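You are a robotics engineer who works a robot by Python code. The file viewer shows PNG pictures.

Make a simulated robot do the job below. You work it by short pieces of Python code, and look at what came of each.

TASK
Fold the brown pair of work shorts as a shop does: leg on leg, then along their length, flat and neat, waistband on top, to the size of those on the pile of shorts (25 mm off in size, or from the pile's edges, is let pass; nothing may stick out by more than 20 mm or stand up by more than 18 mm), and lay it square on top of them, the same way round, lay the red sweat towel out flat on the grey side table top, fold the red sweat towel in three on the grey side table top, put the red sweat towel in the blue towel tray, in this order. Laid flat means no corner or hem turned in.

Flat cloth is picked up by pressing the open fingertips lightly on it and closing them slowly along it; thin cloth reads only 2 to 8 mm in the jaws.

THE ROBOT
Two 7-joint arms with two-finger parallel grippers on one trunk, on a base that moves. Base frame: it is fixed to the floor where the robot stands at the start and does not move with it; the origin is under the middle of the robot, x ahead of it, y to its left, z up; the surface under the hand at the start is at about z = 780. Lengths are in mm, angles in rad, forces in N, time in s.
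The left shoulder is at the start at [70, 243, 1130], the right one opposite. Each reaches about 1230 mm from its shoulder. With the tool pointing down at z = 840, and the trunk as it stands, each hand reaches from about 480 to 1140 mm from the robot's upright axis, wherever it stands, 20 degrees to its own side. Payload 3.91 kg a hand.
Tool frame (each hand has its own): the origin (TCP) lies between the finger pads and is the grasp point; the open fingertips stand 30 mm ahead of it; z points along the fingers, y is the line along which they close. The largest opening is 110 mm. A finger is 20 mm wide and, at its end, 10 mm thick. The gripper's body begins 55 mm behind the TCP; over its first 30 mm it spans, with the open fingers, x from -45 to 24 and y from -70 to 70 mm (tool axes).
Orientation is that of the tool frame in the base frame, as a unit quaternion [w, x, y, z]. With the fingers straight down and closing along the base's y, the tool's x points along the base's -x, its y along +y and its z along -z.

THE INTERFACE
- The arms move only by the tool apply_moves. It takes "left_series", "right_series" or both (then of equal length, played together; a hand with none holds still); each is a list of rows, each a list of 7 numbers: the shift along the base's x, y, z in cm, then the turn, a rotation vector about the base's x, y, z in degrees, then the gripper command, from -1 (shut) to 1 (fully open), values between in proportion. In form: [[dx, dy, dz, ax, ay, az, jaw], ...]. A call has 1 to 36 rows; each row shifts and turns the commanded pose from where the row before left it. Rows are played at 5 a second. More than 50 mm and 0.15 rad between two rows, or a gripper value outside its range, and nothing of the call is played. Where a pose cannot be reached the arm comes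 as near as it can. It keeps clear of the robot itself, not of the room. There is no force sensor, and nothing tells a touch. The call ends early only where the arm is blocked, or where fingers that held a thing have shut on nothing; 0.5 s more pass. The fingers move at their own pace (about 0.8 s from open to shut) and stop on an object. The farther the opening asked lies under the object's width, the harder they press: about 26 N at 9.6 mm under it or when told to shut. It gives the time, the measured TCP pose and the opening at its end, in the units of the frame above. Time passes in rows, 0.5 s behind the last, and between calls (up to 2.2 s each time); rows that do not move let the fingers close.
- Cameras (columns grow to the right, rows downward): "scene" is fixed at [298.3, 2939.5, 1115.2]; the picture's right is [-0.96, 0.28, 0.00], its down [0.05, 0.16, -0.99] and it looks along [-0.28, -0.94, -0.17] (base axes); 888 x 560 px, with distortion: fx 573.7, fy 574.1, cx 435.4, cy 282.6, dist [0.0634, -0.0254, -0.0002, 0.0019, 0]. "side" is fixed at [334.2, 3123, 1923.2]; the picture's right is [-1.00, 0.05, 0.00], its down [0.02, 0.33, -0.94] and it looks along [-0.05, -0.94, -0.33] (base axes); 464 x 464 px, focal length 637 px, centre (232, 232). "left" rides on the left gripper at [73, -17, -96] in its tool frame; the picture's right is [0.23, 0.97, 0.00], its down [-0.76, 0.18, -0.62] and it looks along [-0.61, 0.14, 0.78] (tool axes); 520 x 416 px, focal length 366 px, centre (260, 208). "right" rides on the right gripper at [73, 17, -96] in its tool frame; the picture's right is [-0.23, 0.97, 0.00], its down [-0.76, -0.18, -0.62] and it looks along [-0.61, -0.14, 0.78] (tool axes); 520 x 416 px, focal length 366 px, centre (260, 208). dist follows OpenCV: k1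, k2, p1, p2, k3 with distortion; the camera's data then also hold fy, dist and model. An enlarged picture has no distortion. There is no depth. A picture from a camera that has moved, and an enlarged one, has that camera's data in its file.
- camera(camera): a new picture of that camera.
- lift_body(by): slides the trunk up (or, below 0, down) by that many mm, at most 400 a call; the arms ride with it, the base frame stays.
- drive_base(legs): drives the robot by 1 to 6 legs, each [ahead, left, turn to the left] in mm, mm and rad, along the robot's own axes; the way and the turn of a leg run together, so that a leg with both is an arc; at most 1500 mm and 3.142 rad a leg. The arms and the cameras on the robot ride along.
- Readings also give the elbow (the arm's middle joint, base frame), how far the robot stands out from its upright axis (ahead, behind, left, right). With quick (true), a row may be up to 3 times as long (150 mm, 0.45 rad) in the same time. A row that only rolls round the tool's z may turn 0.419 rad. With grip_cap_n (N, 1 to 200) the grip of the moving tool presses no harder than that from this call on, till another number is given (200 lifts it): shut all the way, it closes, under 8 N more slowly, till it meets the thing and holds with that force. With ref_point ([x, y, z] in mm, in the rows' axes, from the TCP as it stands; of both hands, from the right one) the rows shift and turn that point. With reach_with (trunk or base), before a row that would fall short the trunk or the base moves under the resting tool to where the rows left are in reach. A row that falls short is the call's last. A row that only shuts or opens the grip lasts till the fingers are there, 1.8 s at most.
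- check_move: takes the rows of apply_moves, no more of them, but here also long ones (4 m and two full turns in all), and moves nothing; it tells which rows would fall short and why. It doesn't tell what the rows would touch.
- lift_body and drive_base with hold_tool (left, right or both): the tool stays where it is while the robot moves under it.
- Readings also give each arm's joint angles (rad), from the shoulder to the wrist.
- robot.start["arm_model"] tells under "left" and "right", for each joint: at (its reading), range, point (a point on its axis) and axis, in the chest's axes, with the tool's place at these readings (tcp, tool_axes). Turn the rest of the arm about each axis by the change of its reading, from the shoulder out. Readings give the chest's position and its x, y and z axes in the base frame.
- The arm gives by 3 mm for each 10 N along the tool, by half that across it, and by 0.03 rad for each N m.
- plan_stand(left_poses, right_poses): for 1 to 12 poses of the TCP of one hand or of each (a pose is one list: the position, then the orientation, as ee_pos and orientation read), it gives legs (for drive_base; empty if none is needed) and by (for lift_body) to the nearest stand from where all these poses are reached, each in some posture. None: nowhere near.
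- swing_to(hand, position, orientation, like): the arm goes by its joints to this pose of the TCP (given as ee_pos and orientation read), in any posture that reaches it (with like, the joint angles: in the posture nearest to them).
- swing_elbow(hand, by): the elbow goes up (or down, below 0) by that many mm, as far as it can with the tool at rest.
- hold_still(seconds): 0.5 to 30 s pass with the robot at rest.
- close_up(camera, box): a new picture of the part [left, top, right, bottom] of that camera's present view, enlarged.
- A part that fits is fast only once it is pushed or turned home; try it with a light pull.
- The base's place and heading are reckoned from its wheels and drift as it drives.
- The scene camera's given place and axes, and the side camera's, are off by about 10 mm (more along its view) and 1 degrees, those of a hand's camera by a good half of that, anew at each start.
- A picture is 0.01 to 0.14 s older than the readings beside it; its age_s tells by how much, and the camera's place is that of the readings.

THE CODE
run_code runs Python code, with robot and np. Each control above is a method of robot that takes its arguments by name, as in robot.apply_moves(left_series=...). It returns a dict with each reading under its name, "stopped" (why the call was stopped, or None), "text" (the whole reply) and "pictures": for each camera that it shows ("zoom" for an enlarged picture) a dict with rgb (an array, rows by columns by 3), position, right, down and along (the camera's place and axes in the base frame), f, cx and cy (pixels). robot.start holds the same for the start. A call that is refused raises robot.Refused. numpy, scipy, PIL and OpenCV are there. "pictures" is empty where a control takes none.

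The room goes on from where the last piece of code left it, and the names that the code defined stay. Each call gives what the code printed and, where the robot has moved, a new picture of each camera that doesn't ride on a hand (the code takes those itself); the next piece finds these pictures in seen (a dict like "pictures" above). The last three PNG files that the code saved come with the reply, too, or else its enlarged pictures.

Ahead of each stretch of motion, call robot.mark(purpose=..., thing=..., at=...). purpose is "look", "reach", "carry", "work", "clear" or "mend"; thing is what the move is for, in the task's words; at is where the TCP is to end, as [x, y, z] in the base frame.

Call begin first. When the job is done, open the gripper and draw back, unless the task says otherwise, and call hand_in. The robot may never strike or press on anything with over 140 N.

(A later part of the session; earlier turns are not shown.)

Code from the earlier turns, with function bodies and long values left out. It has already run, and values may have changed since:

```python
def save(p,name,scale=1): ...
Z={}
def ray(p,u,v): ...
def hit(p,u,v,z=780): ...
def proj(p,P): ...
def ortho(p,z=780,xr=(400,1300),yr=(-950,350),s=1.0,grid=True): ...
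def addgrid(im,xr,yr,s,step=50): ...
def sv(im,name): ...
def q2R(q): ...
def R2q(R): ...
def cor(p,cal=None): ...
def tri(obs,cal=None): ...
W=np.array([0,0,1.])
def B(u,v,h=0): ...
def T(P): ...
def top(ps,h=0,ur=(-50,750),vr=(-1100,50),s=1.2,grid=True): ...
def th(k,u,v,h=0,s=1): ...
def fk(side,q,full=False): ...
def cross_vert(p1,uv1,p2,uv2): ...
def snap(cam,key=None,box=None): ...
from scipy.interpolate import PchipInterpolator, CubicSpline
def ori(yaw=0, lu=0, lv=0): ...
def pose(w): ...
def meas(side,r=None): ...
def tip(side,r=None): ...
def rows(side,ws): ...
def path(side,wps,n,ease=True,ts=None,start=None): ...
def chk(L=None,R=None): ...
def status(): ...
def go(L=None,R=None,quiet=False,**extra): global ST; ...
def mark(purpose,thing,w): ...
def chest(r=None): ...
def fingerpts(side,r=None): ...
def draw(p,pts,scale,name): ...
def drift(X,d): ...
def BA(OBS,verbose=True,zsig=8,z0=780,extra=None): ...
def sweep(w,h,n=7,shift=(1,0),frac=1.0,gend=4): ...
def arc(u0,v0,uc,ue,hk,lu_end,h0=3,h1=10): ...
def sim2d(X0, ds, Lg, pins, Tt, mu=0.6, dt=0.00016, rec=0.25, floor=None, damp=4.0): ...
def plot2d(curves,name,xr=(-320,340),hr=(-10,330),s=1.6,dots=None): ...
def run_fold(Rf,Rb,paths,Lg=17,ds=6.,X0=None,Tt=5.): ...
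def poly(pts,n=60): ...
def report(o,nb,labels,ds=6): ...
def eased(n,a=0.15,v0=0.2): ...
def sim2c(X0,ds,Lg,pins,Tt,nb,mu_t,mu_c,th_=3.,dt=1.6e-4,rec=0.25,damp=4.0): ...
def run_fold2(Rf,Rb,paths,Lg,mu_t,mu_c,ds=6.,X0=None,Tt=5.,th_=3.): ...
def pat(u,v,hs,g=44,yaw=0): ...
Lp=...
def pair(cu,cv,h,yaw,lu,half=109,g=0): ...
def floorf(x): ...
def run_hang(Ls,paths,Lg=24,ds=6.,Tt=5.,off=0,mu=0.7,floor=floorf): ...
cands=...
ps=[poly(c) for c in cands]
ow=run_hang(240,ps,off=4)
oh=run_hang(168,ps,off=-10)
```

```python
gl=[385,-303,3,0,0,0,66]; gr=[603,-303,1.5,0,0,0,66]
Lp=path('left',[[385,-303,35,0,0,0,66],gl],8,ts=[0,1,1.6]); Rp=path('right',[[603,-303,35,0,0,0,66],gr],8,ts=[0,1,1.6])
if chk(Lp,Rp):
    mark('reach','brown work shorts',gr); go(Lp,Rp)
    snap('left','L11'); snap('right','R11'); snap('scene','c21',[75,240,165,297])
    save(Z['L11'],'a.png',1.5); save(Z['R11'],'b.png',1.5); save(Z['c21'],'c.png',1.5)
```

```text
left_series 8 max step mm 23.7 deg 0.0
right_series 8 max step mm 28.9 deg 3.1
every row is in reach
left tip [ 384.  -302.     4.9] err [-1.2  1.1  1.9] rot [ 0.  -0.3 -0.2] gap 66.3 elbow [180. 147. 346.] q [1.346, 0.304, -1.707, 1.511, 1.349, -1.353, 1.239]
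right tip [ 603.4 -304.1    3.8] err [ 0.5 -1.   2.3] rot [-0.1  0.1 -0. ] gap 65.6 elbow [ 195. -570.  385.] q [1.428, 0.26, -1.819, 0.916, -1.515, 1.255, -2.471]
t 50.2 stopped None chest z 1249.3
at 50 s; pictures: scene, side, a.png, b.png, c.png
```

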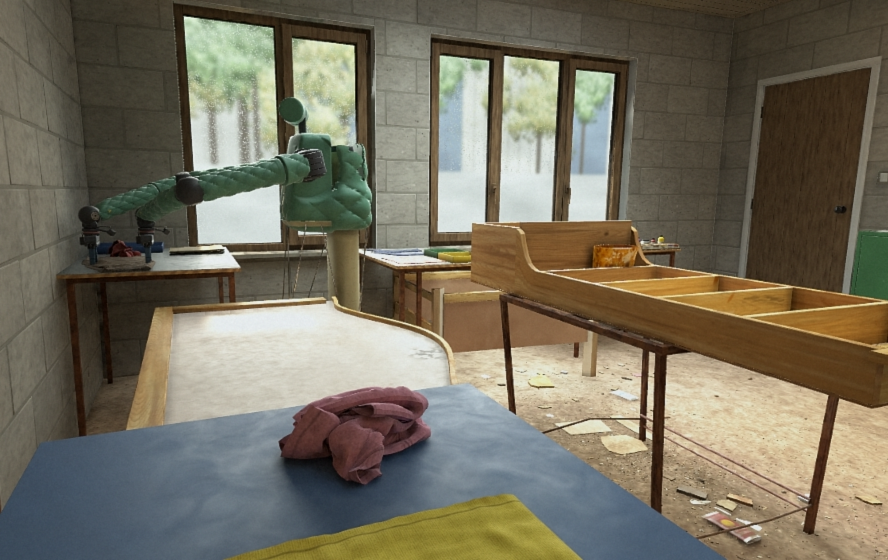

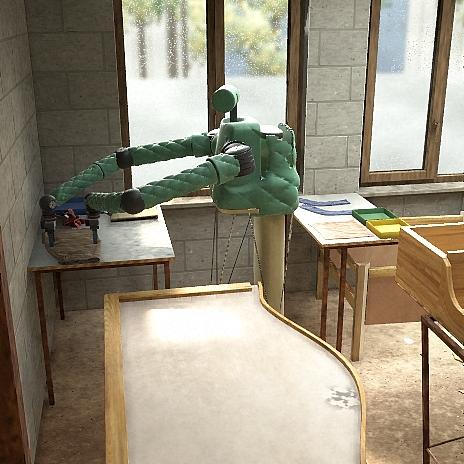

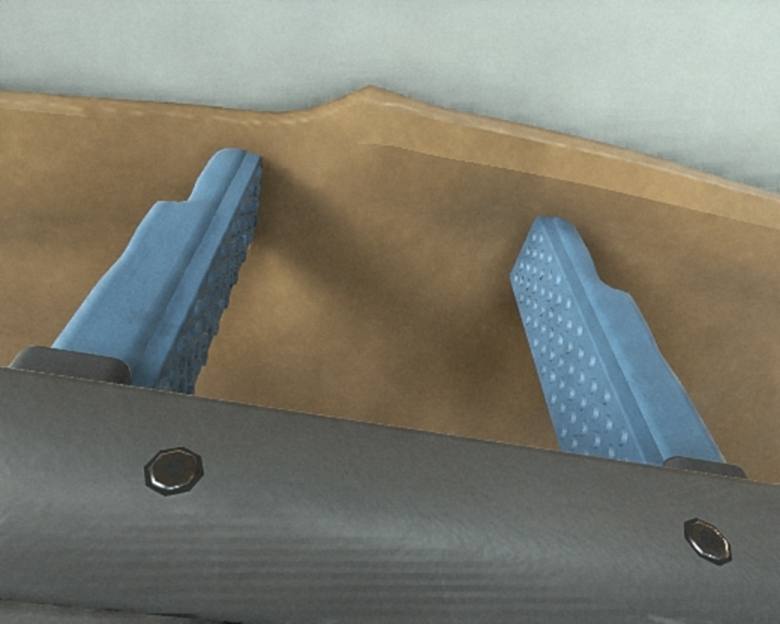

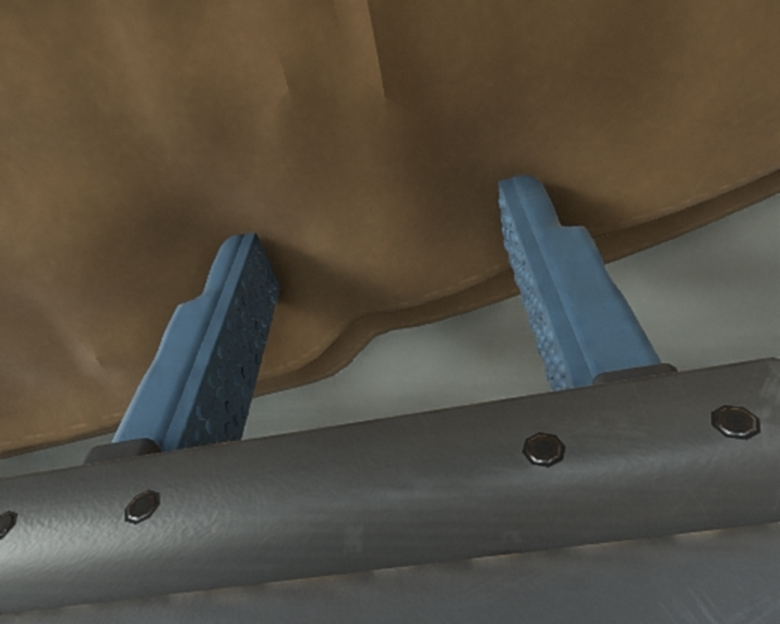

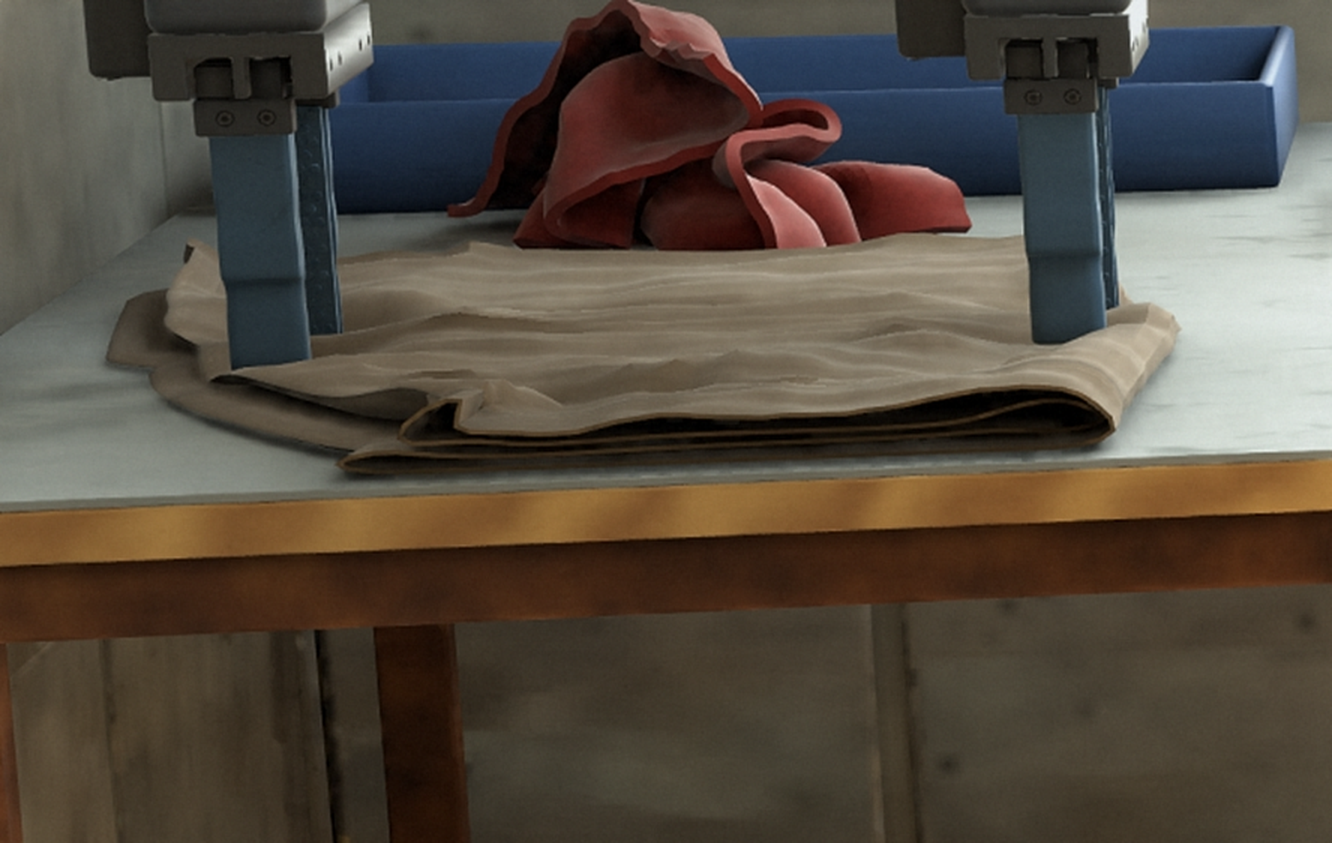

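```python
Lp=sweep(gl,3,n=10,frac=0,gend=6); Rp=sweep(gr,1.5,n=10,frac=0,gend=6)
mark('work','brown work shorts',Rp[-1]); go(Lp,Rp)
snap('left','L12'); snap('right','R12'); snap('side','s12',[35,200,113,278])
save(Z['L12'],'a.png',2); save(Z['R12'],'b.png',2); save(Z['s12'],'c.png',2)
```

```text
left tip [ 384.4 -302.3    6.4] err [-0.8  0.8  3.4] rot [-0.1 -0.5 -0. ] gap 8.5 elbow [181. 147. 349.] q [1.353, 0.304, -1.714, 1.513, 1.353, -1.347, 1.246]
right tip [ 603.8 -303.3    4.4] err [ 0.7 -0.3  2.9] rot [ 0.  -0.2 -0. ] gap 9.2 elbow [ 195. -570.  384.] q [1.429, 0.262, -1.819, 0.918, -1.517, 1.251, -2.47]
t 55.4 stopped None chest z 1248.6
at 55 s; pictures: scene, side, a.png, b.png, c.png
```

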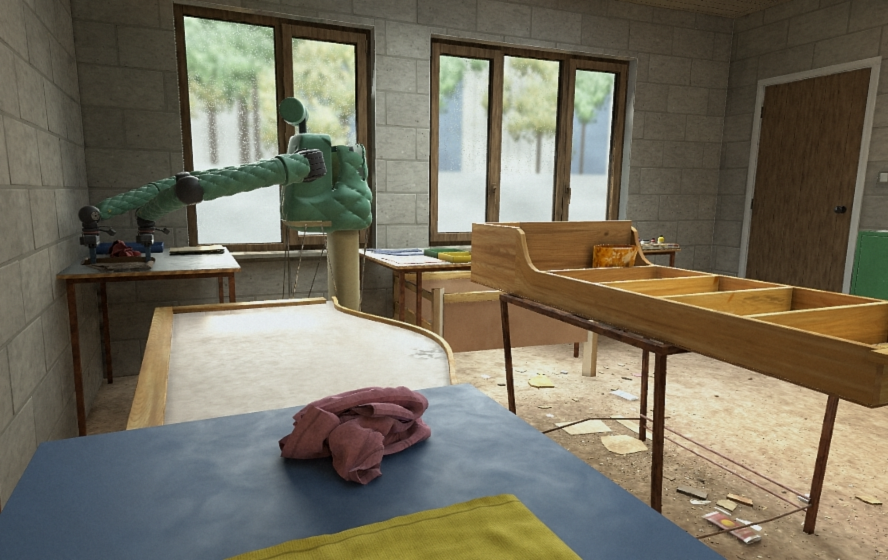

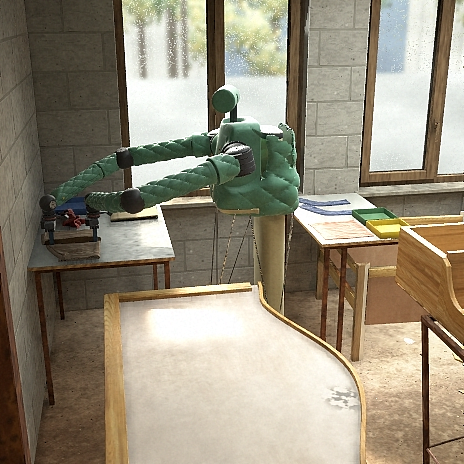

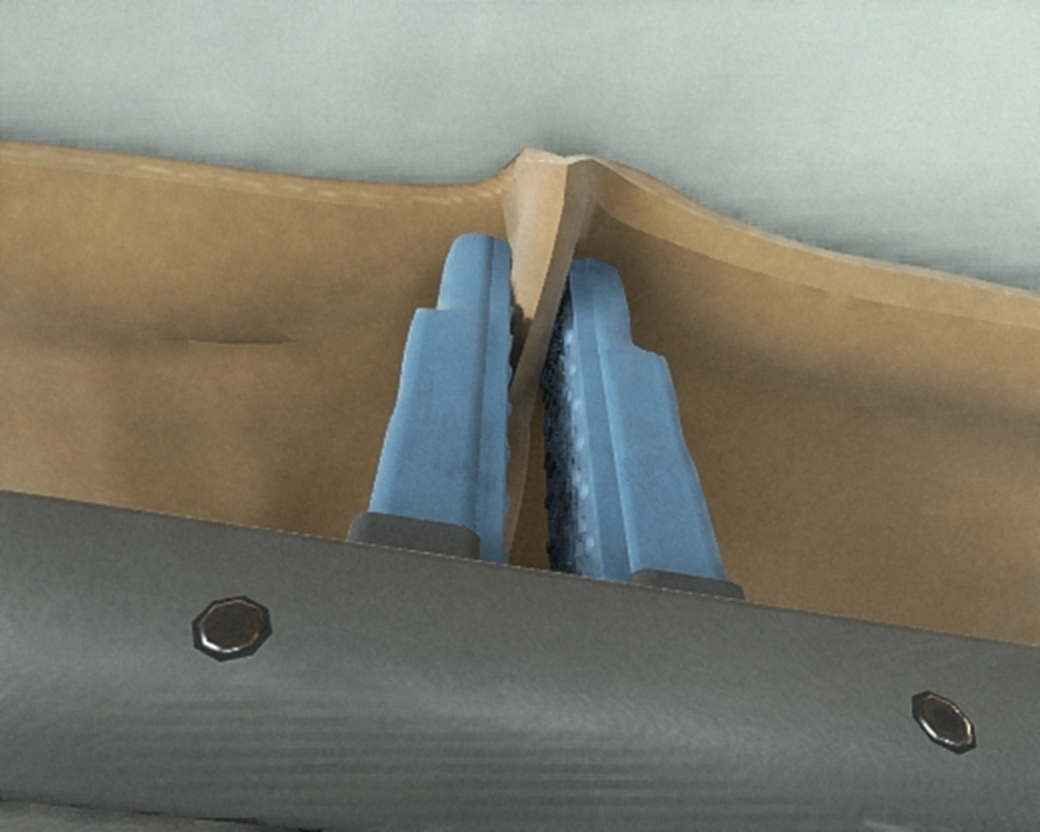

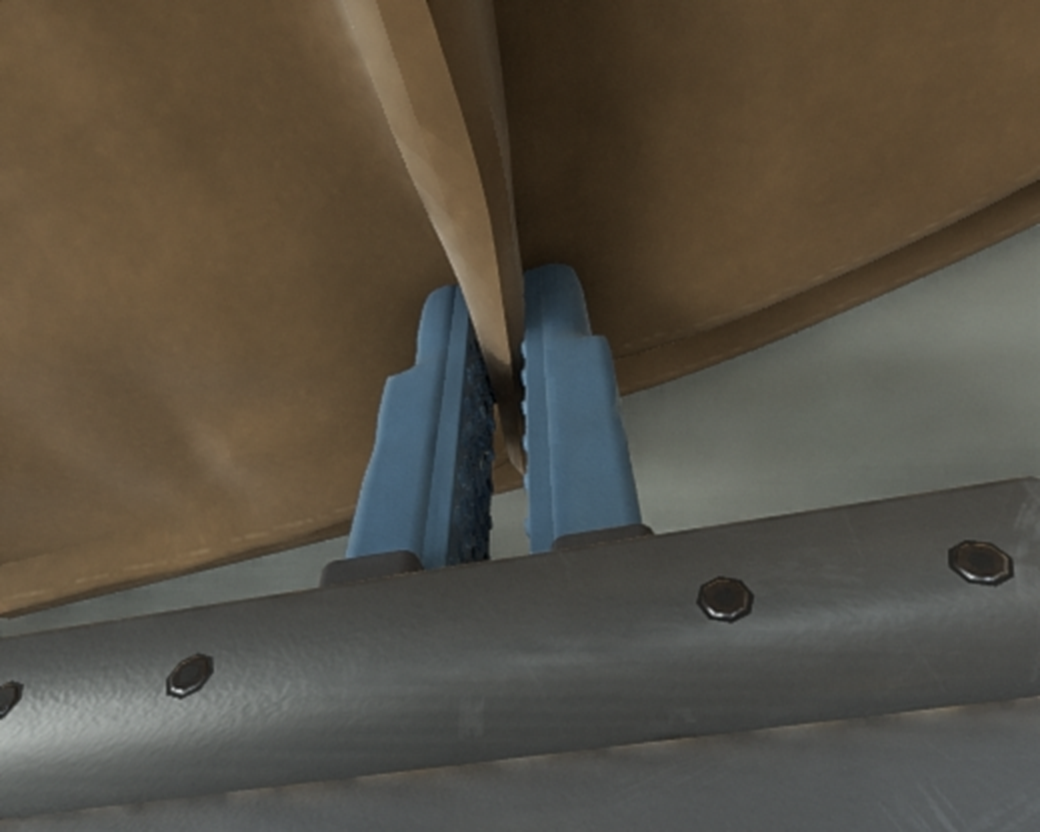

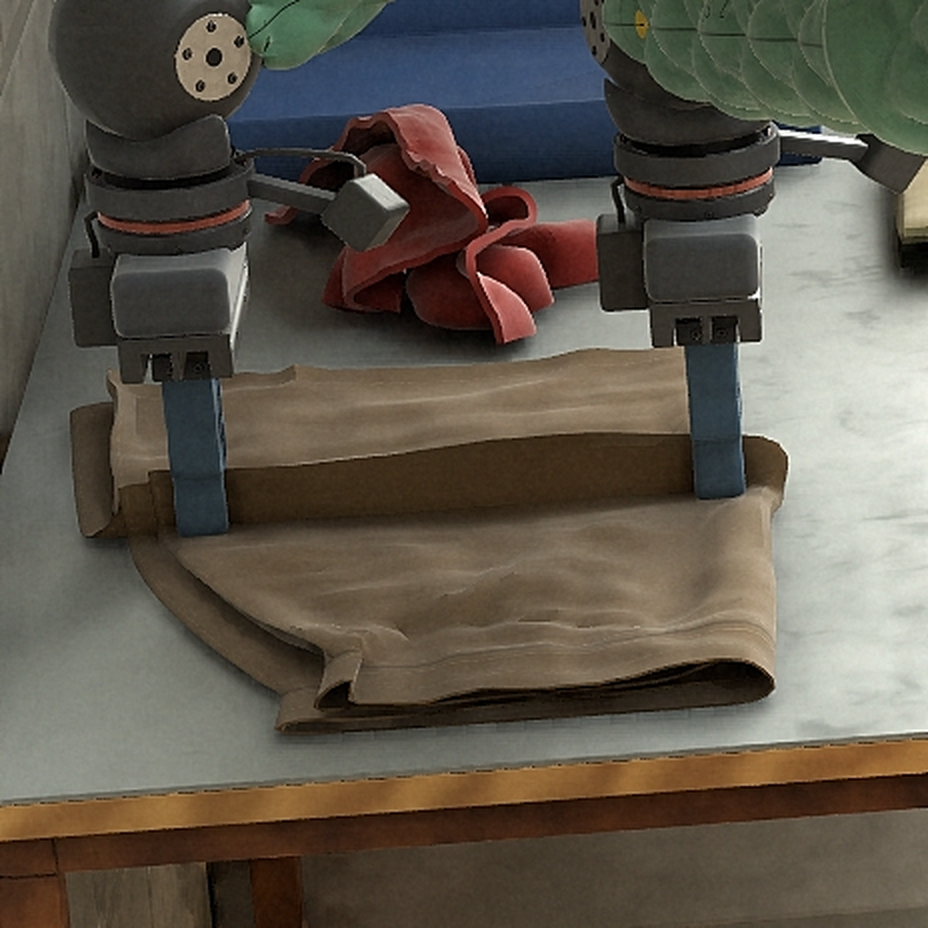

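```python
def ppath(start,wps,n,ts=None,half=109,a=0.15):
    P=np.array([start]+wps,float)
    if ts is None:
        d=np.linalg.norm(np.diff(P[:,:3],axis=0),axis=1)+np.abs(np.diff(P[:,3]))*1.9+1e-3; ts=np.r_[0,np.cumsum(d)]
    Q=PchipInterpolator(np.array(ts)/ts[-1],P)(eased(n,a))
    prs=[pair(*q,half=half) for q in Q]
    return np.array([p[0] for p in prs]),np.array([p[1] for p in prs]),Q
Lp,Rp,Q=ppath([494,-303,3,0,0],[[492,-303,120,0,0],[480,-303,280,0,0],[455,-310,335,-5,0]],16)
if chk(Lp,Rp):
    mark('carry','brown work shorts',Rp[-1]); go(Lp,Rp)
    snap('scene','c22',[60,150,260,290]); snap('side','s13',[25,150,155,280])
    save(Z['c22'],'a.png',1.5); save(Z['s13'],'b.png',2)
```

```text
left_series 16 max step mm 25.0 deg 1.9
right_series 16 max step mm 25.0 deg 1.9
every row is in reach
left tip [ 345.3 -300.3  334.7] err [-1.1  0.2 -0.3] rot [ 0.  -0.1  0. ] gap 8.2 elbow [183. 178. 518.] q [1.66, 0.363, -1.504, 1.71, 1.655, -1.651, 1.264]
right tip [ 563.7 -320.5  334.6] err [-0.  -0.9 -0.4] rot [-0.1 -0.3  0. ] gap 8.5 elbow [ 171. -650.  566.] q [1.775, 0.417, -1.737, 1.225, -1.382, 1.546, -2.258]
t 59.6 stopped None chest z 1249.8
at 61 s; pictures: scene, side, a.png, b.png
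```

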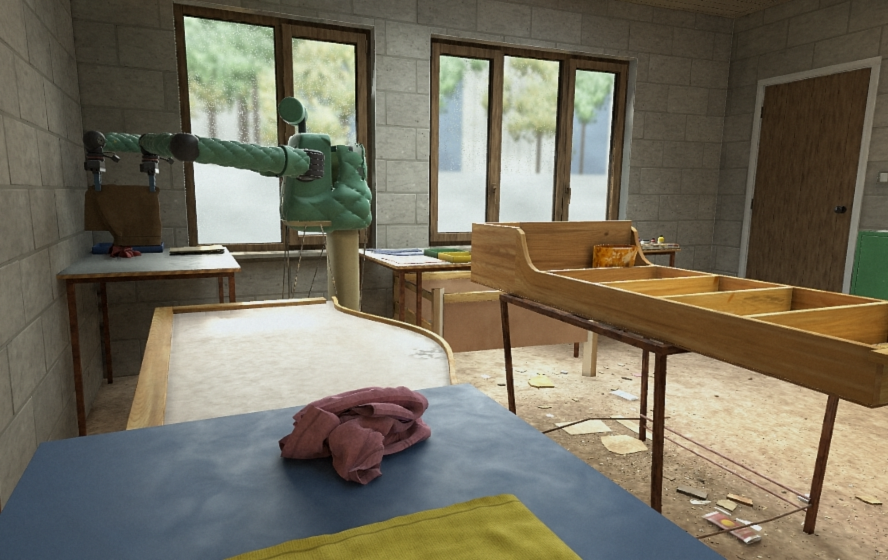

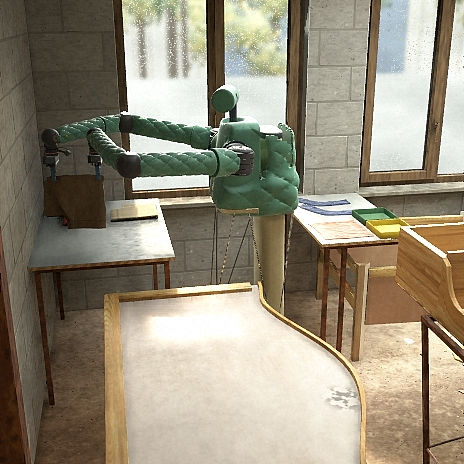

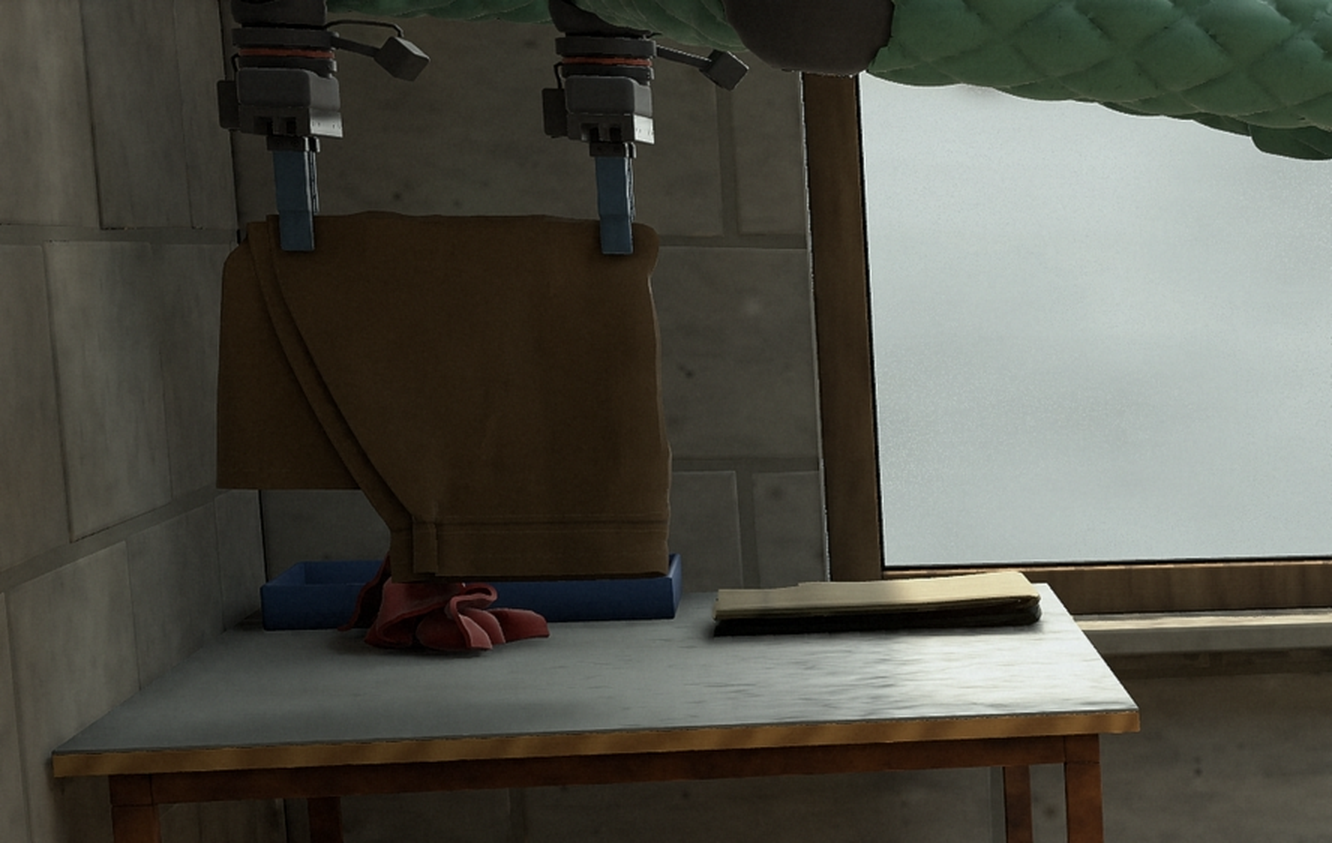

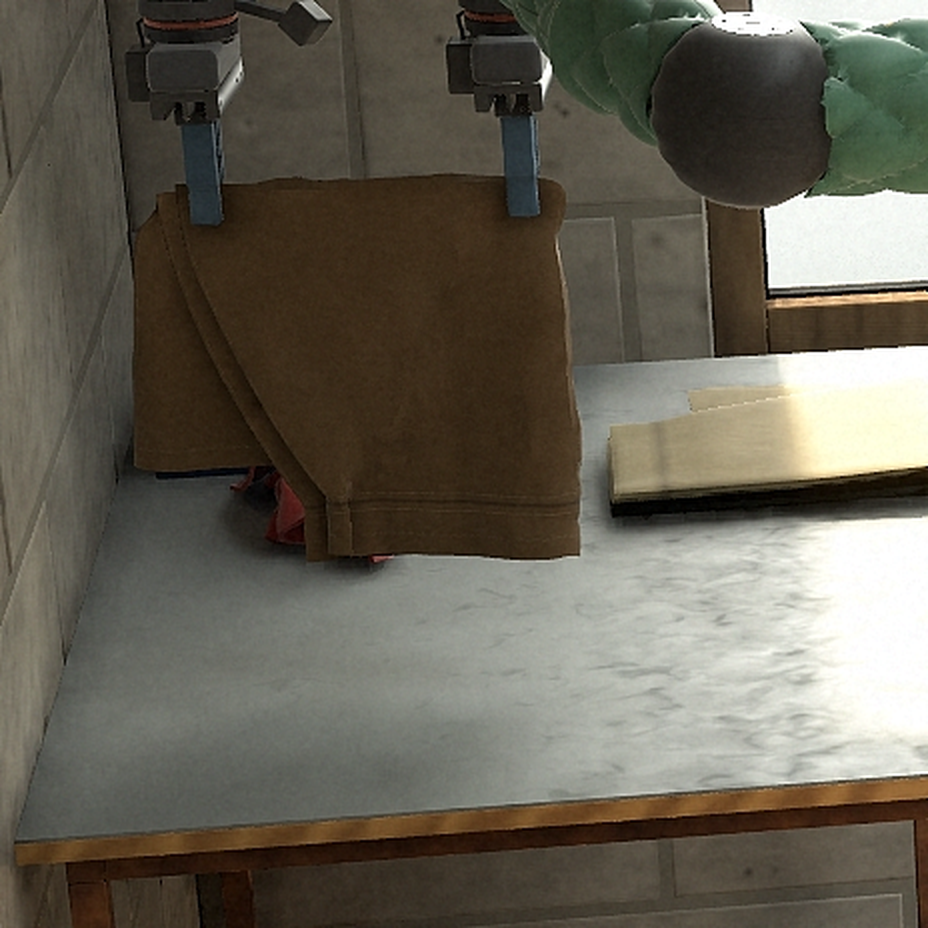

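```python
def onplane(p,u,v,s,P0,nrm):
    p=cor(p); d=ray(p,u/s,v/s); return p['position']+d*((P0-p['position'])@nrm)/(d@nrm)
a_,b_=tip('left'),tip('right'); A_=B(*a_); B_=B(*b_); e=(B_-A_)/np.linalg.norm(B_-A_); nr=np.cross(W,e)
for nm,u,v,off in(('fold end',656,232,0),('waist fold side',669,574,15),('waist outer',392,575,15),('hem outer',217,488,-15),('apex',480,214,0),('mid fold',662,400,12)):
    X=onplane(Z['c22'],u,v,1.5,A_+nr*off,nr)-A_; print(nm,round(X@e,1),round(X[2],1))
```

```text
fold end -27.4 16.6
waist fold side -22.8 -248.9
waist outer 171.4 -245.8
hem outer 291.6 -179.6
apex 94.9 29.0
mid fold -25.5 -113.0
at 61 s; pictures: none, as the robot has not moved
```

```python
Lp,Rp,Q=ppath([455,-310,335,-5,0],[[365,-450,340,-42,0],[325,-640,325,-78,0],[318,-732,295,-90,0]],22,a=0.25)
if chk(Lp,Rp):
    mark('carry','brown work shorts',Rp[-1]); go(Lp,Rp)
    snap('scene','c23',[90,165,260,273]); snap('side','s14',[55,140,175,260])
    save(Z['c23'],'a.png',1.5); save(Z['s14'],'b.png',2)
```

```text
left_series 22 max step mm 25.2 deg 5.2
right_series 22 max step mm 33.7 deg 5.2
every row is in reach
left tip [ 316.4 -623.5  294.2] err [-1.7 -0.4 -0.8] rot [-0.2 -0.1  0. ] gap 7.8 elbow [ 190. -127.  495.] q [1.618, -0.206, -1.518, 1.211, 1.59, -1.614, -0.157]
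right tip [ 318.  -842.1  293.5] err [ 0.1 -1.  -1.5] rot [-0.3  0.2 -0.2] gap 8.2 elbow [-170. -983.  513.] q [1.916, 1.33, -1.878, 1.719, -1.497, 1.588, -1.189]
t 68.0 stopped None chest z 1248.8
at 69 s; pictures: scene, side, a.png, b.png
```

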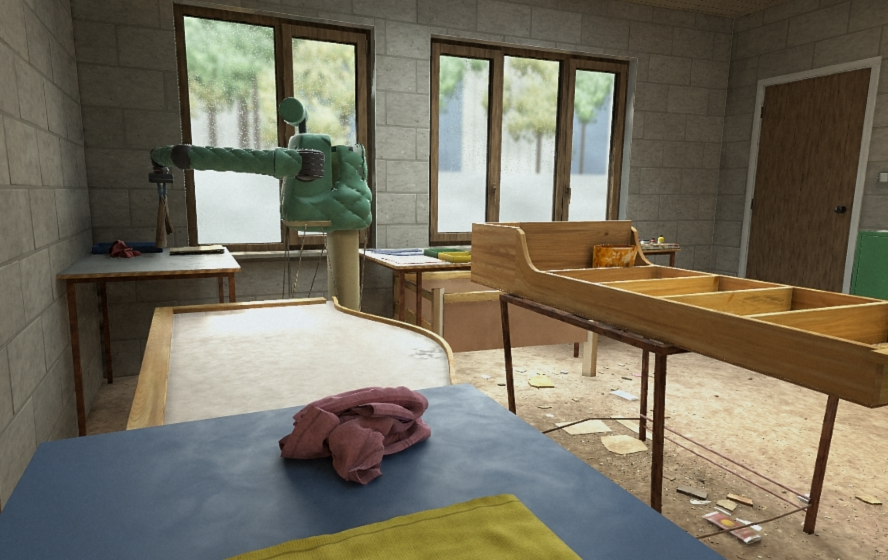

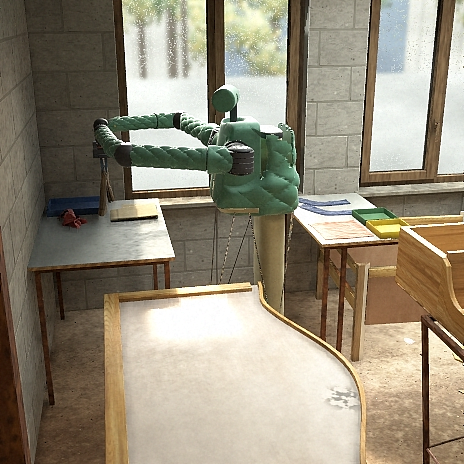

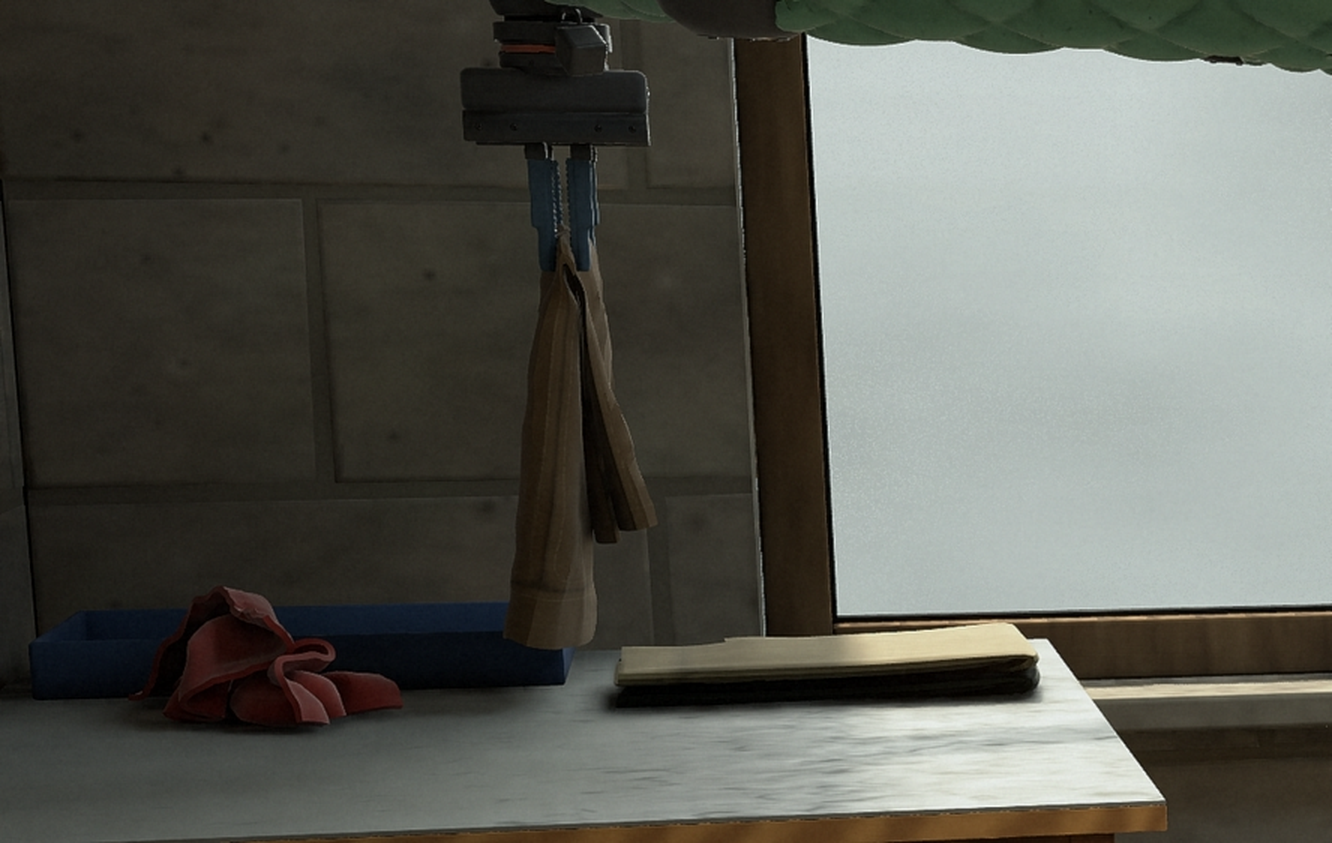

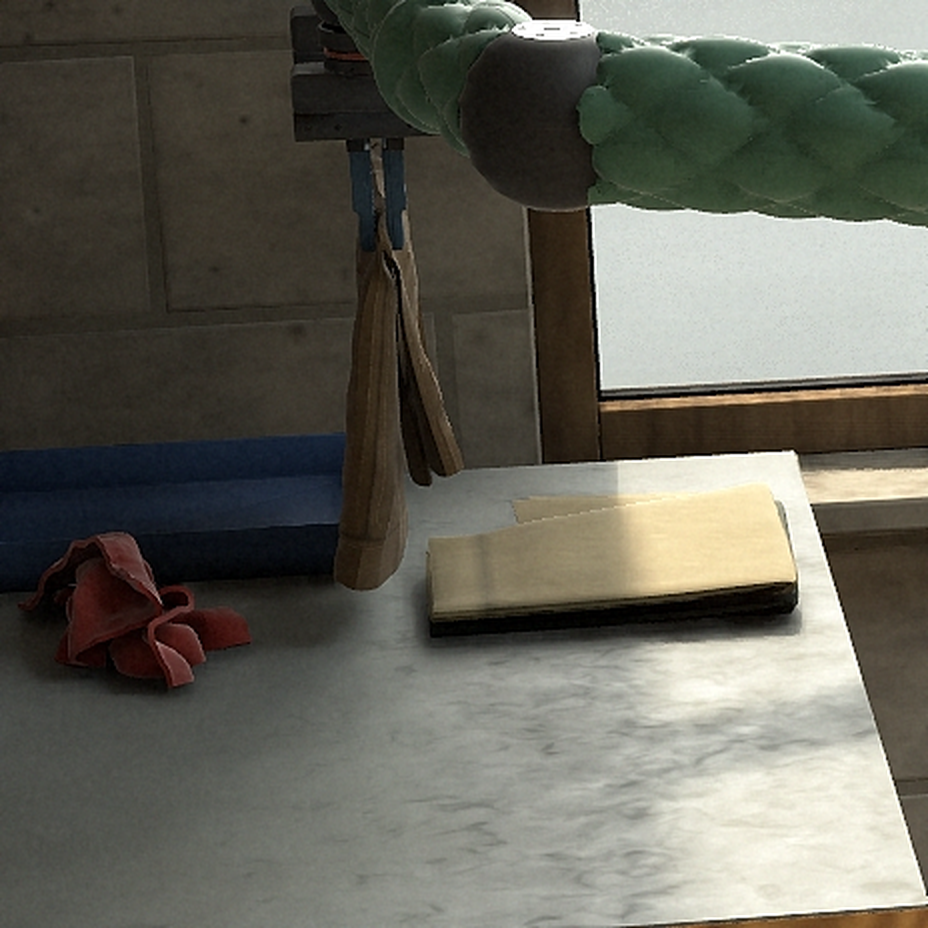

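```python
Lp,Rp,Q=ppath([318,-732,295,-90,0],[[355,-726,280,-90,0],[368,-724,258,-90,0],[360,-724,245,-90,0],[325,-726,234,-90,0],[295,-728,217,-90,0]],13,a=0.12)
print(Q.round())
if chk(Lp,Rp):
    mark('carry','brown work shorts',Rp[-1]); go(Lp,Rp)
    snap('scene','c24',[100,185,240,274]); snap('side','s15',[65,155,165,255])
    save(Z['c24'],'a.png',1.5); save(Z['s15'],'b.png',2)
```

```text
[[ 325. -731.  294.  -90.    0.]
 [ 338. -729.  290.  -90.    0.]
 [ 349. -727.  284.  -90.    0.]
 [ 358. -726.  277.  -90.    0.]
 [ 366. -724.  266.  -90.    0.]
 [ 367. -724.  254.  -90.    0.]
 [ 359. -724.  244.  -90.    0.]
 [ 348. -724.  240.  -90.    0.]
 [ 335. -725.  237.  -90.    0.]
 [ 323. -726.  233.  -90.    0.]
 [ 311. -727.  227.  -90.    0.]
 [ 301. -728.  221.  -90.    0.]
 [ 295. -728.  217.  -90.    0.]]
left_series 13 max step mm 13.8 deg 0.0
right_series 13 max step mm 13.8 deg 0.0
every row is in reach
left tip [ 293.6 -618.8  217.3] err [-1.5  0.3  0.3] rot [-0.2 -0.1  0. ] gap 7.8 elbow [ 193. -117.  451.] q [1.539, -0.187, -1.574, 1.283, 1.529, -1.553, -0.105]
right tip [ 295.2 -838.3  215.3] err [ 0.3 -1.2 -1.7] rot [-0.2  0.2  0.2] gap 8.2 elbow [-187. -989.  492.] q [1.829, 1.372, -1.911, 1.778, -1.55, 1.473, -1.169]
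t 72.7 stopped None chest z 1248.5
at 74 s; pictures: scene, side, a.png, b.png
```

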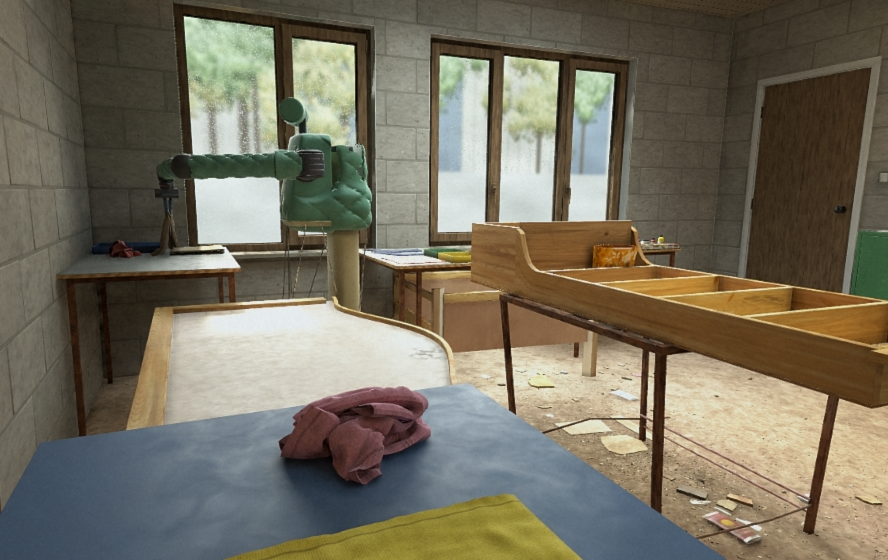

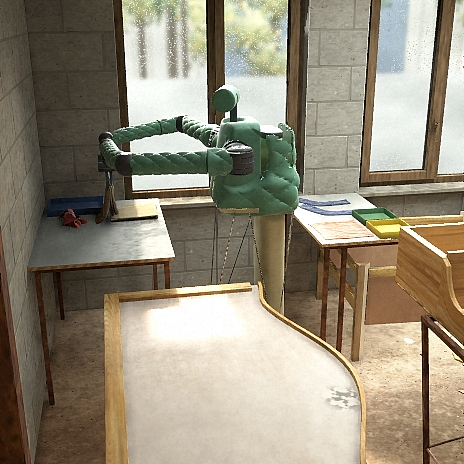

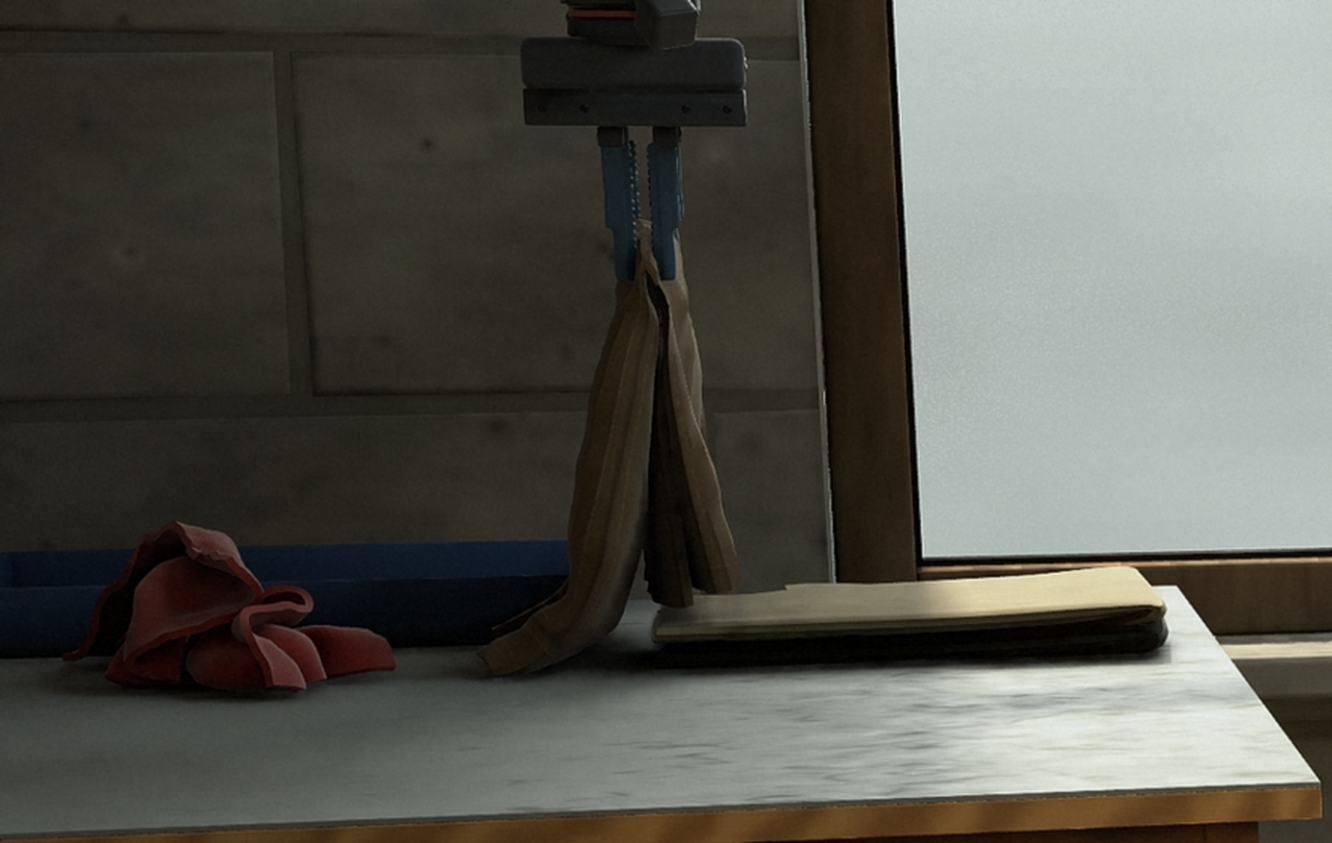

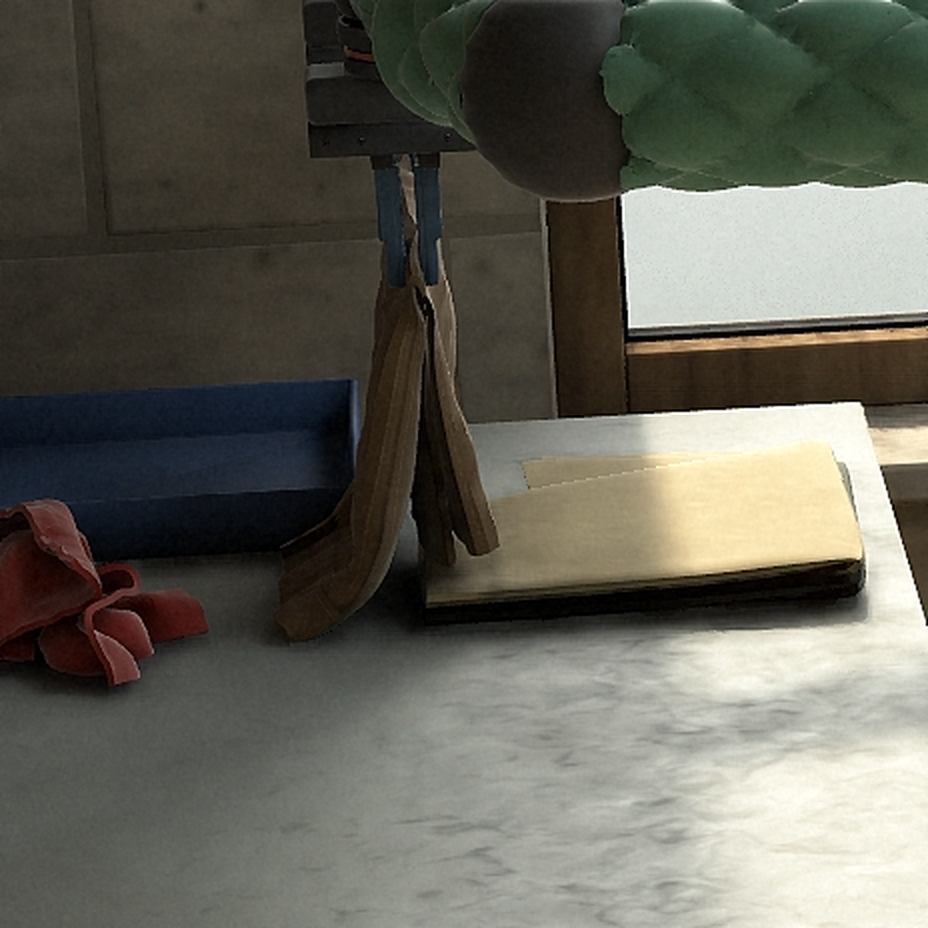

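```python
Lp,Rp,Q=ppath([295,-728,217,-90,0],[[292,-729,204,-90,0],[276,-730,197,-90,0],[225,-731,187,-90,0],[180,-731,156,-90,8]],9,a=0.15)
print(Q.round())
if chk(Lp,Rp):
    mark('carry','brown work shorts',Rp[-1]); go(Lp,Rp)
    snap('scene','c25',[120,195,245,274]); snap('side','s16',[80,160,170,250])
    save(Z['c25'],'a.png',1.5); save(Z['s16'],'b.png',2)
```

```text
[[ 293. -729.  207.  -90.    0.]
 [ 281. -730.  198.  -90.    0.]
 [ 264. -730.  194.  -90.    0.]
 [ 247. -731.  192.  -90.    0.]
 [ 230. -731.  188.  -90.    0.]
 [ 215. -731.  183.  -90.    0.]
 [ 201. -731.  174.  -90.    3.]
 [ 187. -731.  163.  -90.    6.]
 [ 180. -731.  156.  -90.    8.]]
left_series 9 max step mm 18.9 deg 3.3
right_series 9 max step mm 18.9 deg 3.3
every row is in reach
left tip [ 178.8 -621.7  156.1] err [-1.1  0.4  0.1] rot [-0.2  0.2 -0.4] gap 7.8 elbow [ 192. -118.  436.] q [1.515, -0.188, -1.686, 1.559, 1.374, -1.48, 0.187]
right tip [ 179.5 -840.4  155.1] err [-0.2 -0.3 -0.9] rot [-0.2  0.4  0.1] gap 8.2 elbow [ -321. -1008.   457.] q [1.749, 1.627, -1.918, 2.054, -1.728, 1.302, -1.119]
t 76.8 stopped None chest z 1249.3
at 78 s; pictures: scene, side, a.png, b.png
```

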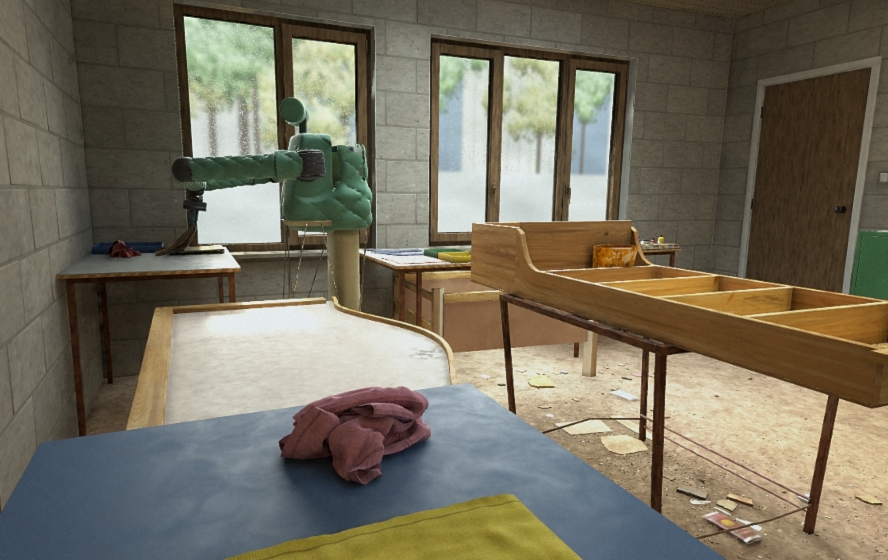

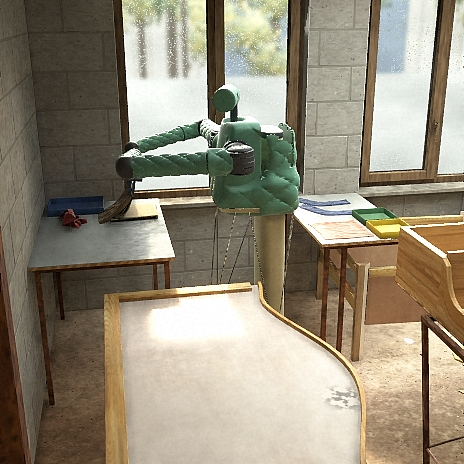

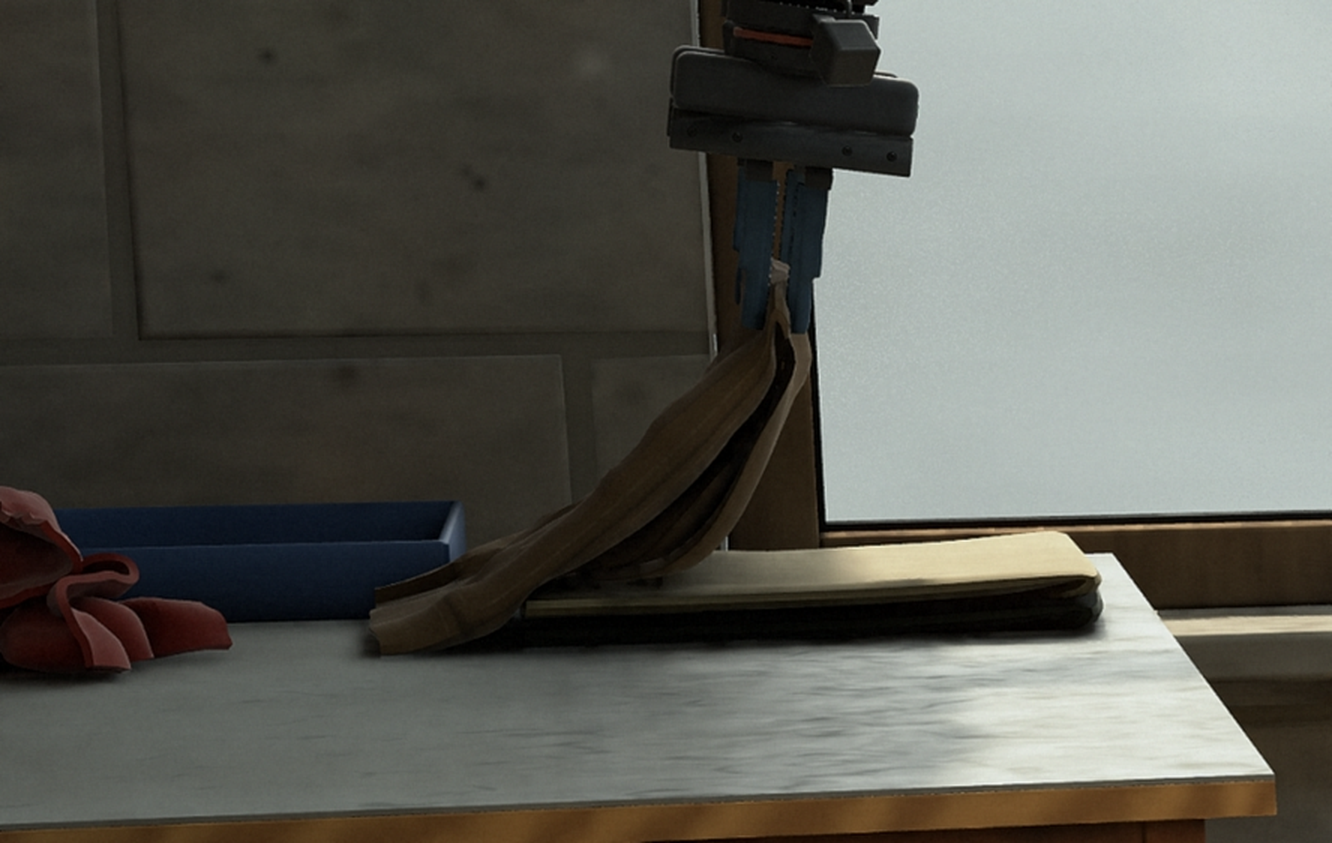

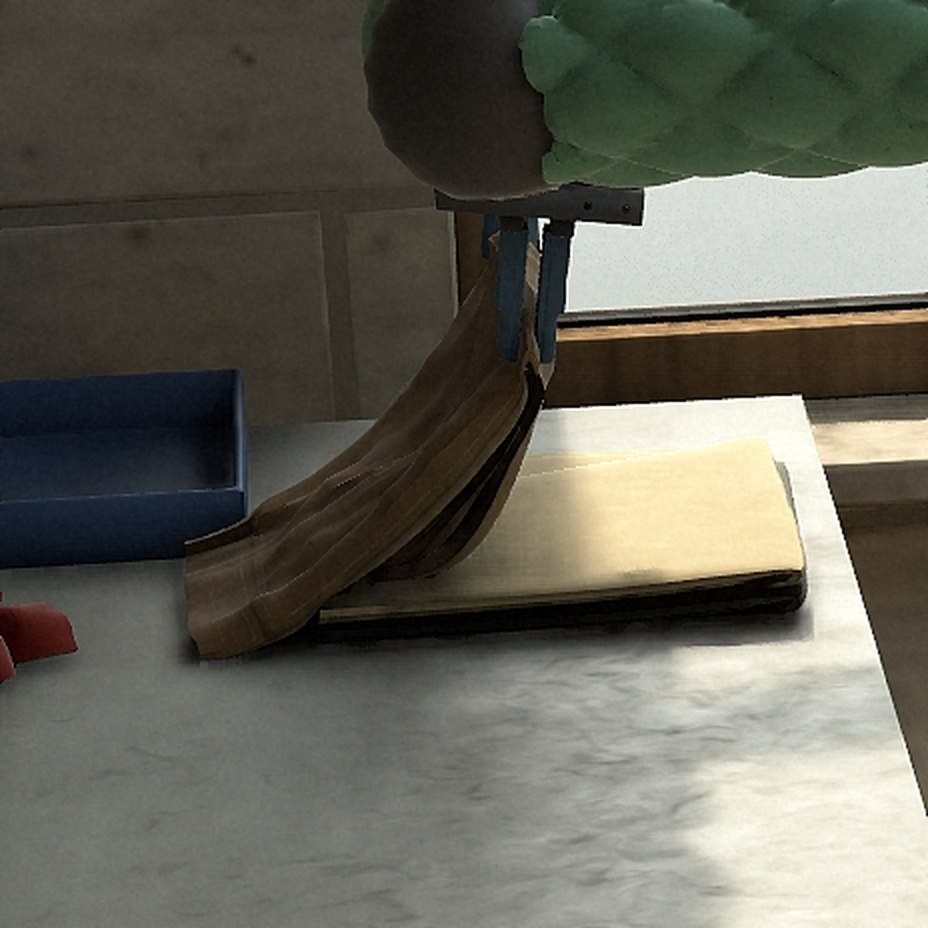

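```python
Lp,Rp,Q=ppath([180,-731,156,-90,8],[[140,-732,108,-90,25],[102,-732,66,-90,41],[68,-732,48,-90,45]],12,a=0.2)
if chk(Lp,Rp):
    mark('carry','brown work shorts',Rp[-1]); go(Lp,Rp)
    snap('scene','c26',[150,225,245,285]); snap('side','s17',[95,175,173,253]); snap('left','L13'); snap('right','R13')
    save(Z['c26'],'a.png',1.5); save(Z['s17'],'b.png',2); sv(np.hstack([Z['L13']['rgb'],Z['R13']['rgb']]),'c.png')
```

```text
left_series 12 max step mm 17.8 deg 4.9
right_series 12 max step mm 17.8 deg 4.9
every row is in reach
left tip [  66.3 -622.6   48.3] err [-1.6  0.5  0.5] rot [-0.1  0.4 -0.2] gap 7.5 elbow [ 151. -210.  376.] q [1.408, -0.377, -1.991, 1.749, 0.719, -1.728, 0.674]
right tip [  67.4 -842.    47.6] err [-0.6 -0.9 -0.3] rot [-0.2  0.2  0. ] gap 8.2 elbow [-540. -961.  395.] q [1.794, 2.046, -2.33, 2.267, -2.545, 0.529, -0.873]
t 80.6 stopped None chest z 1249.8
at 81 s; pictures: scene, side, a.png, b.png, c.png
```

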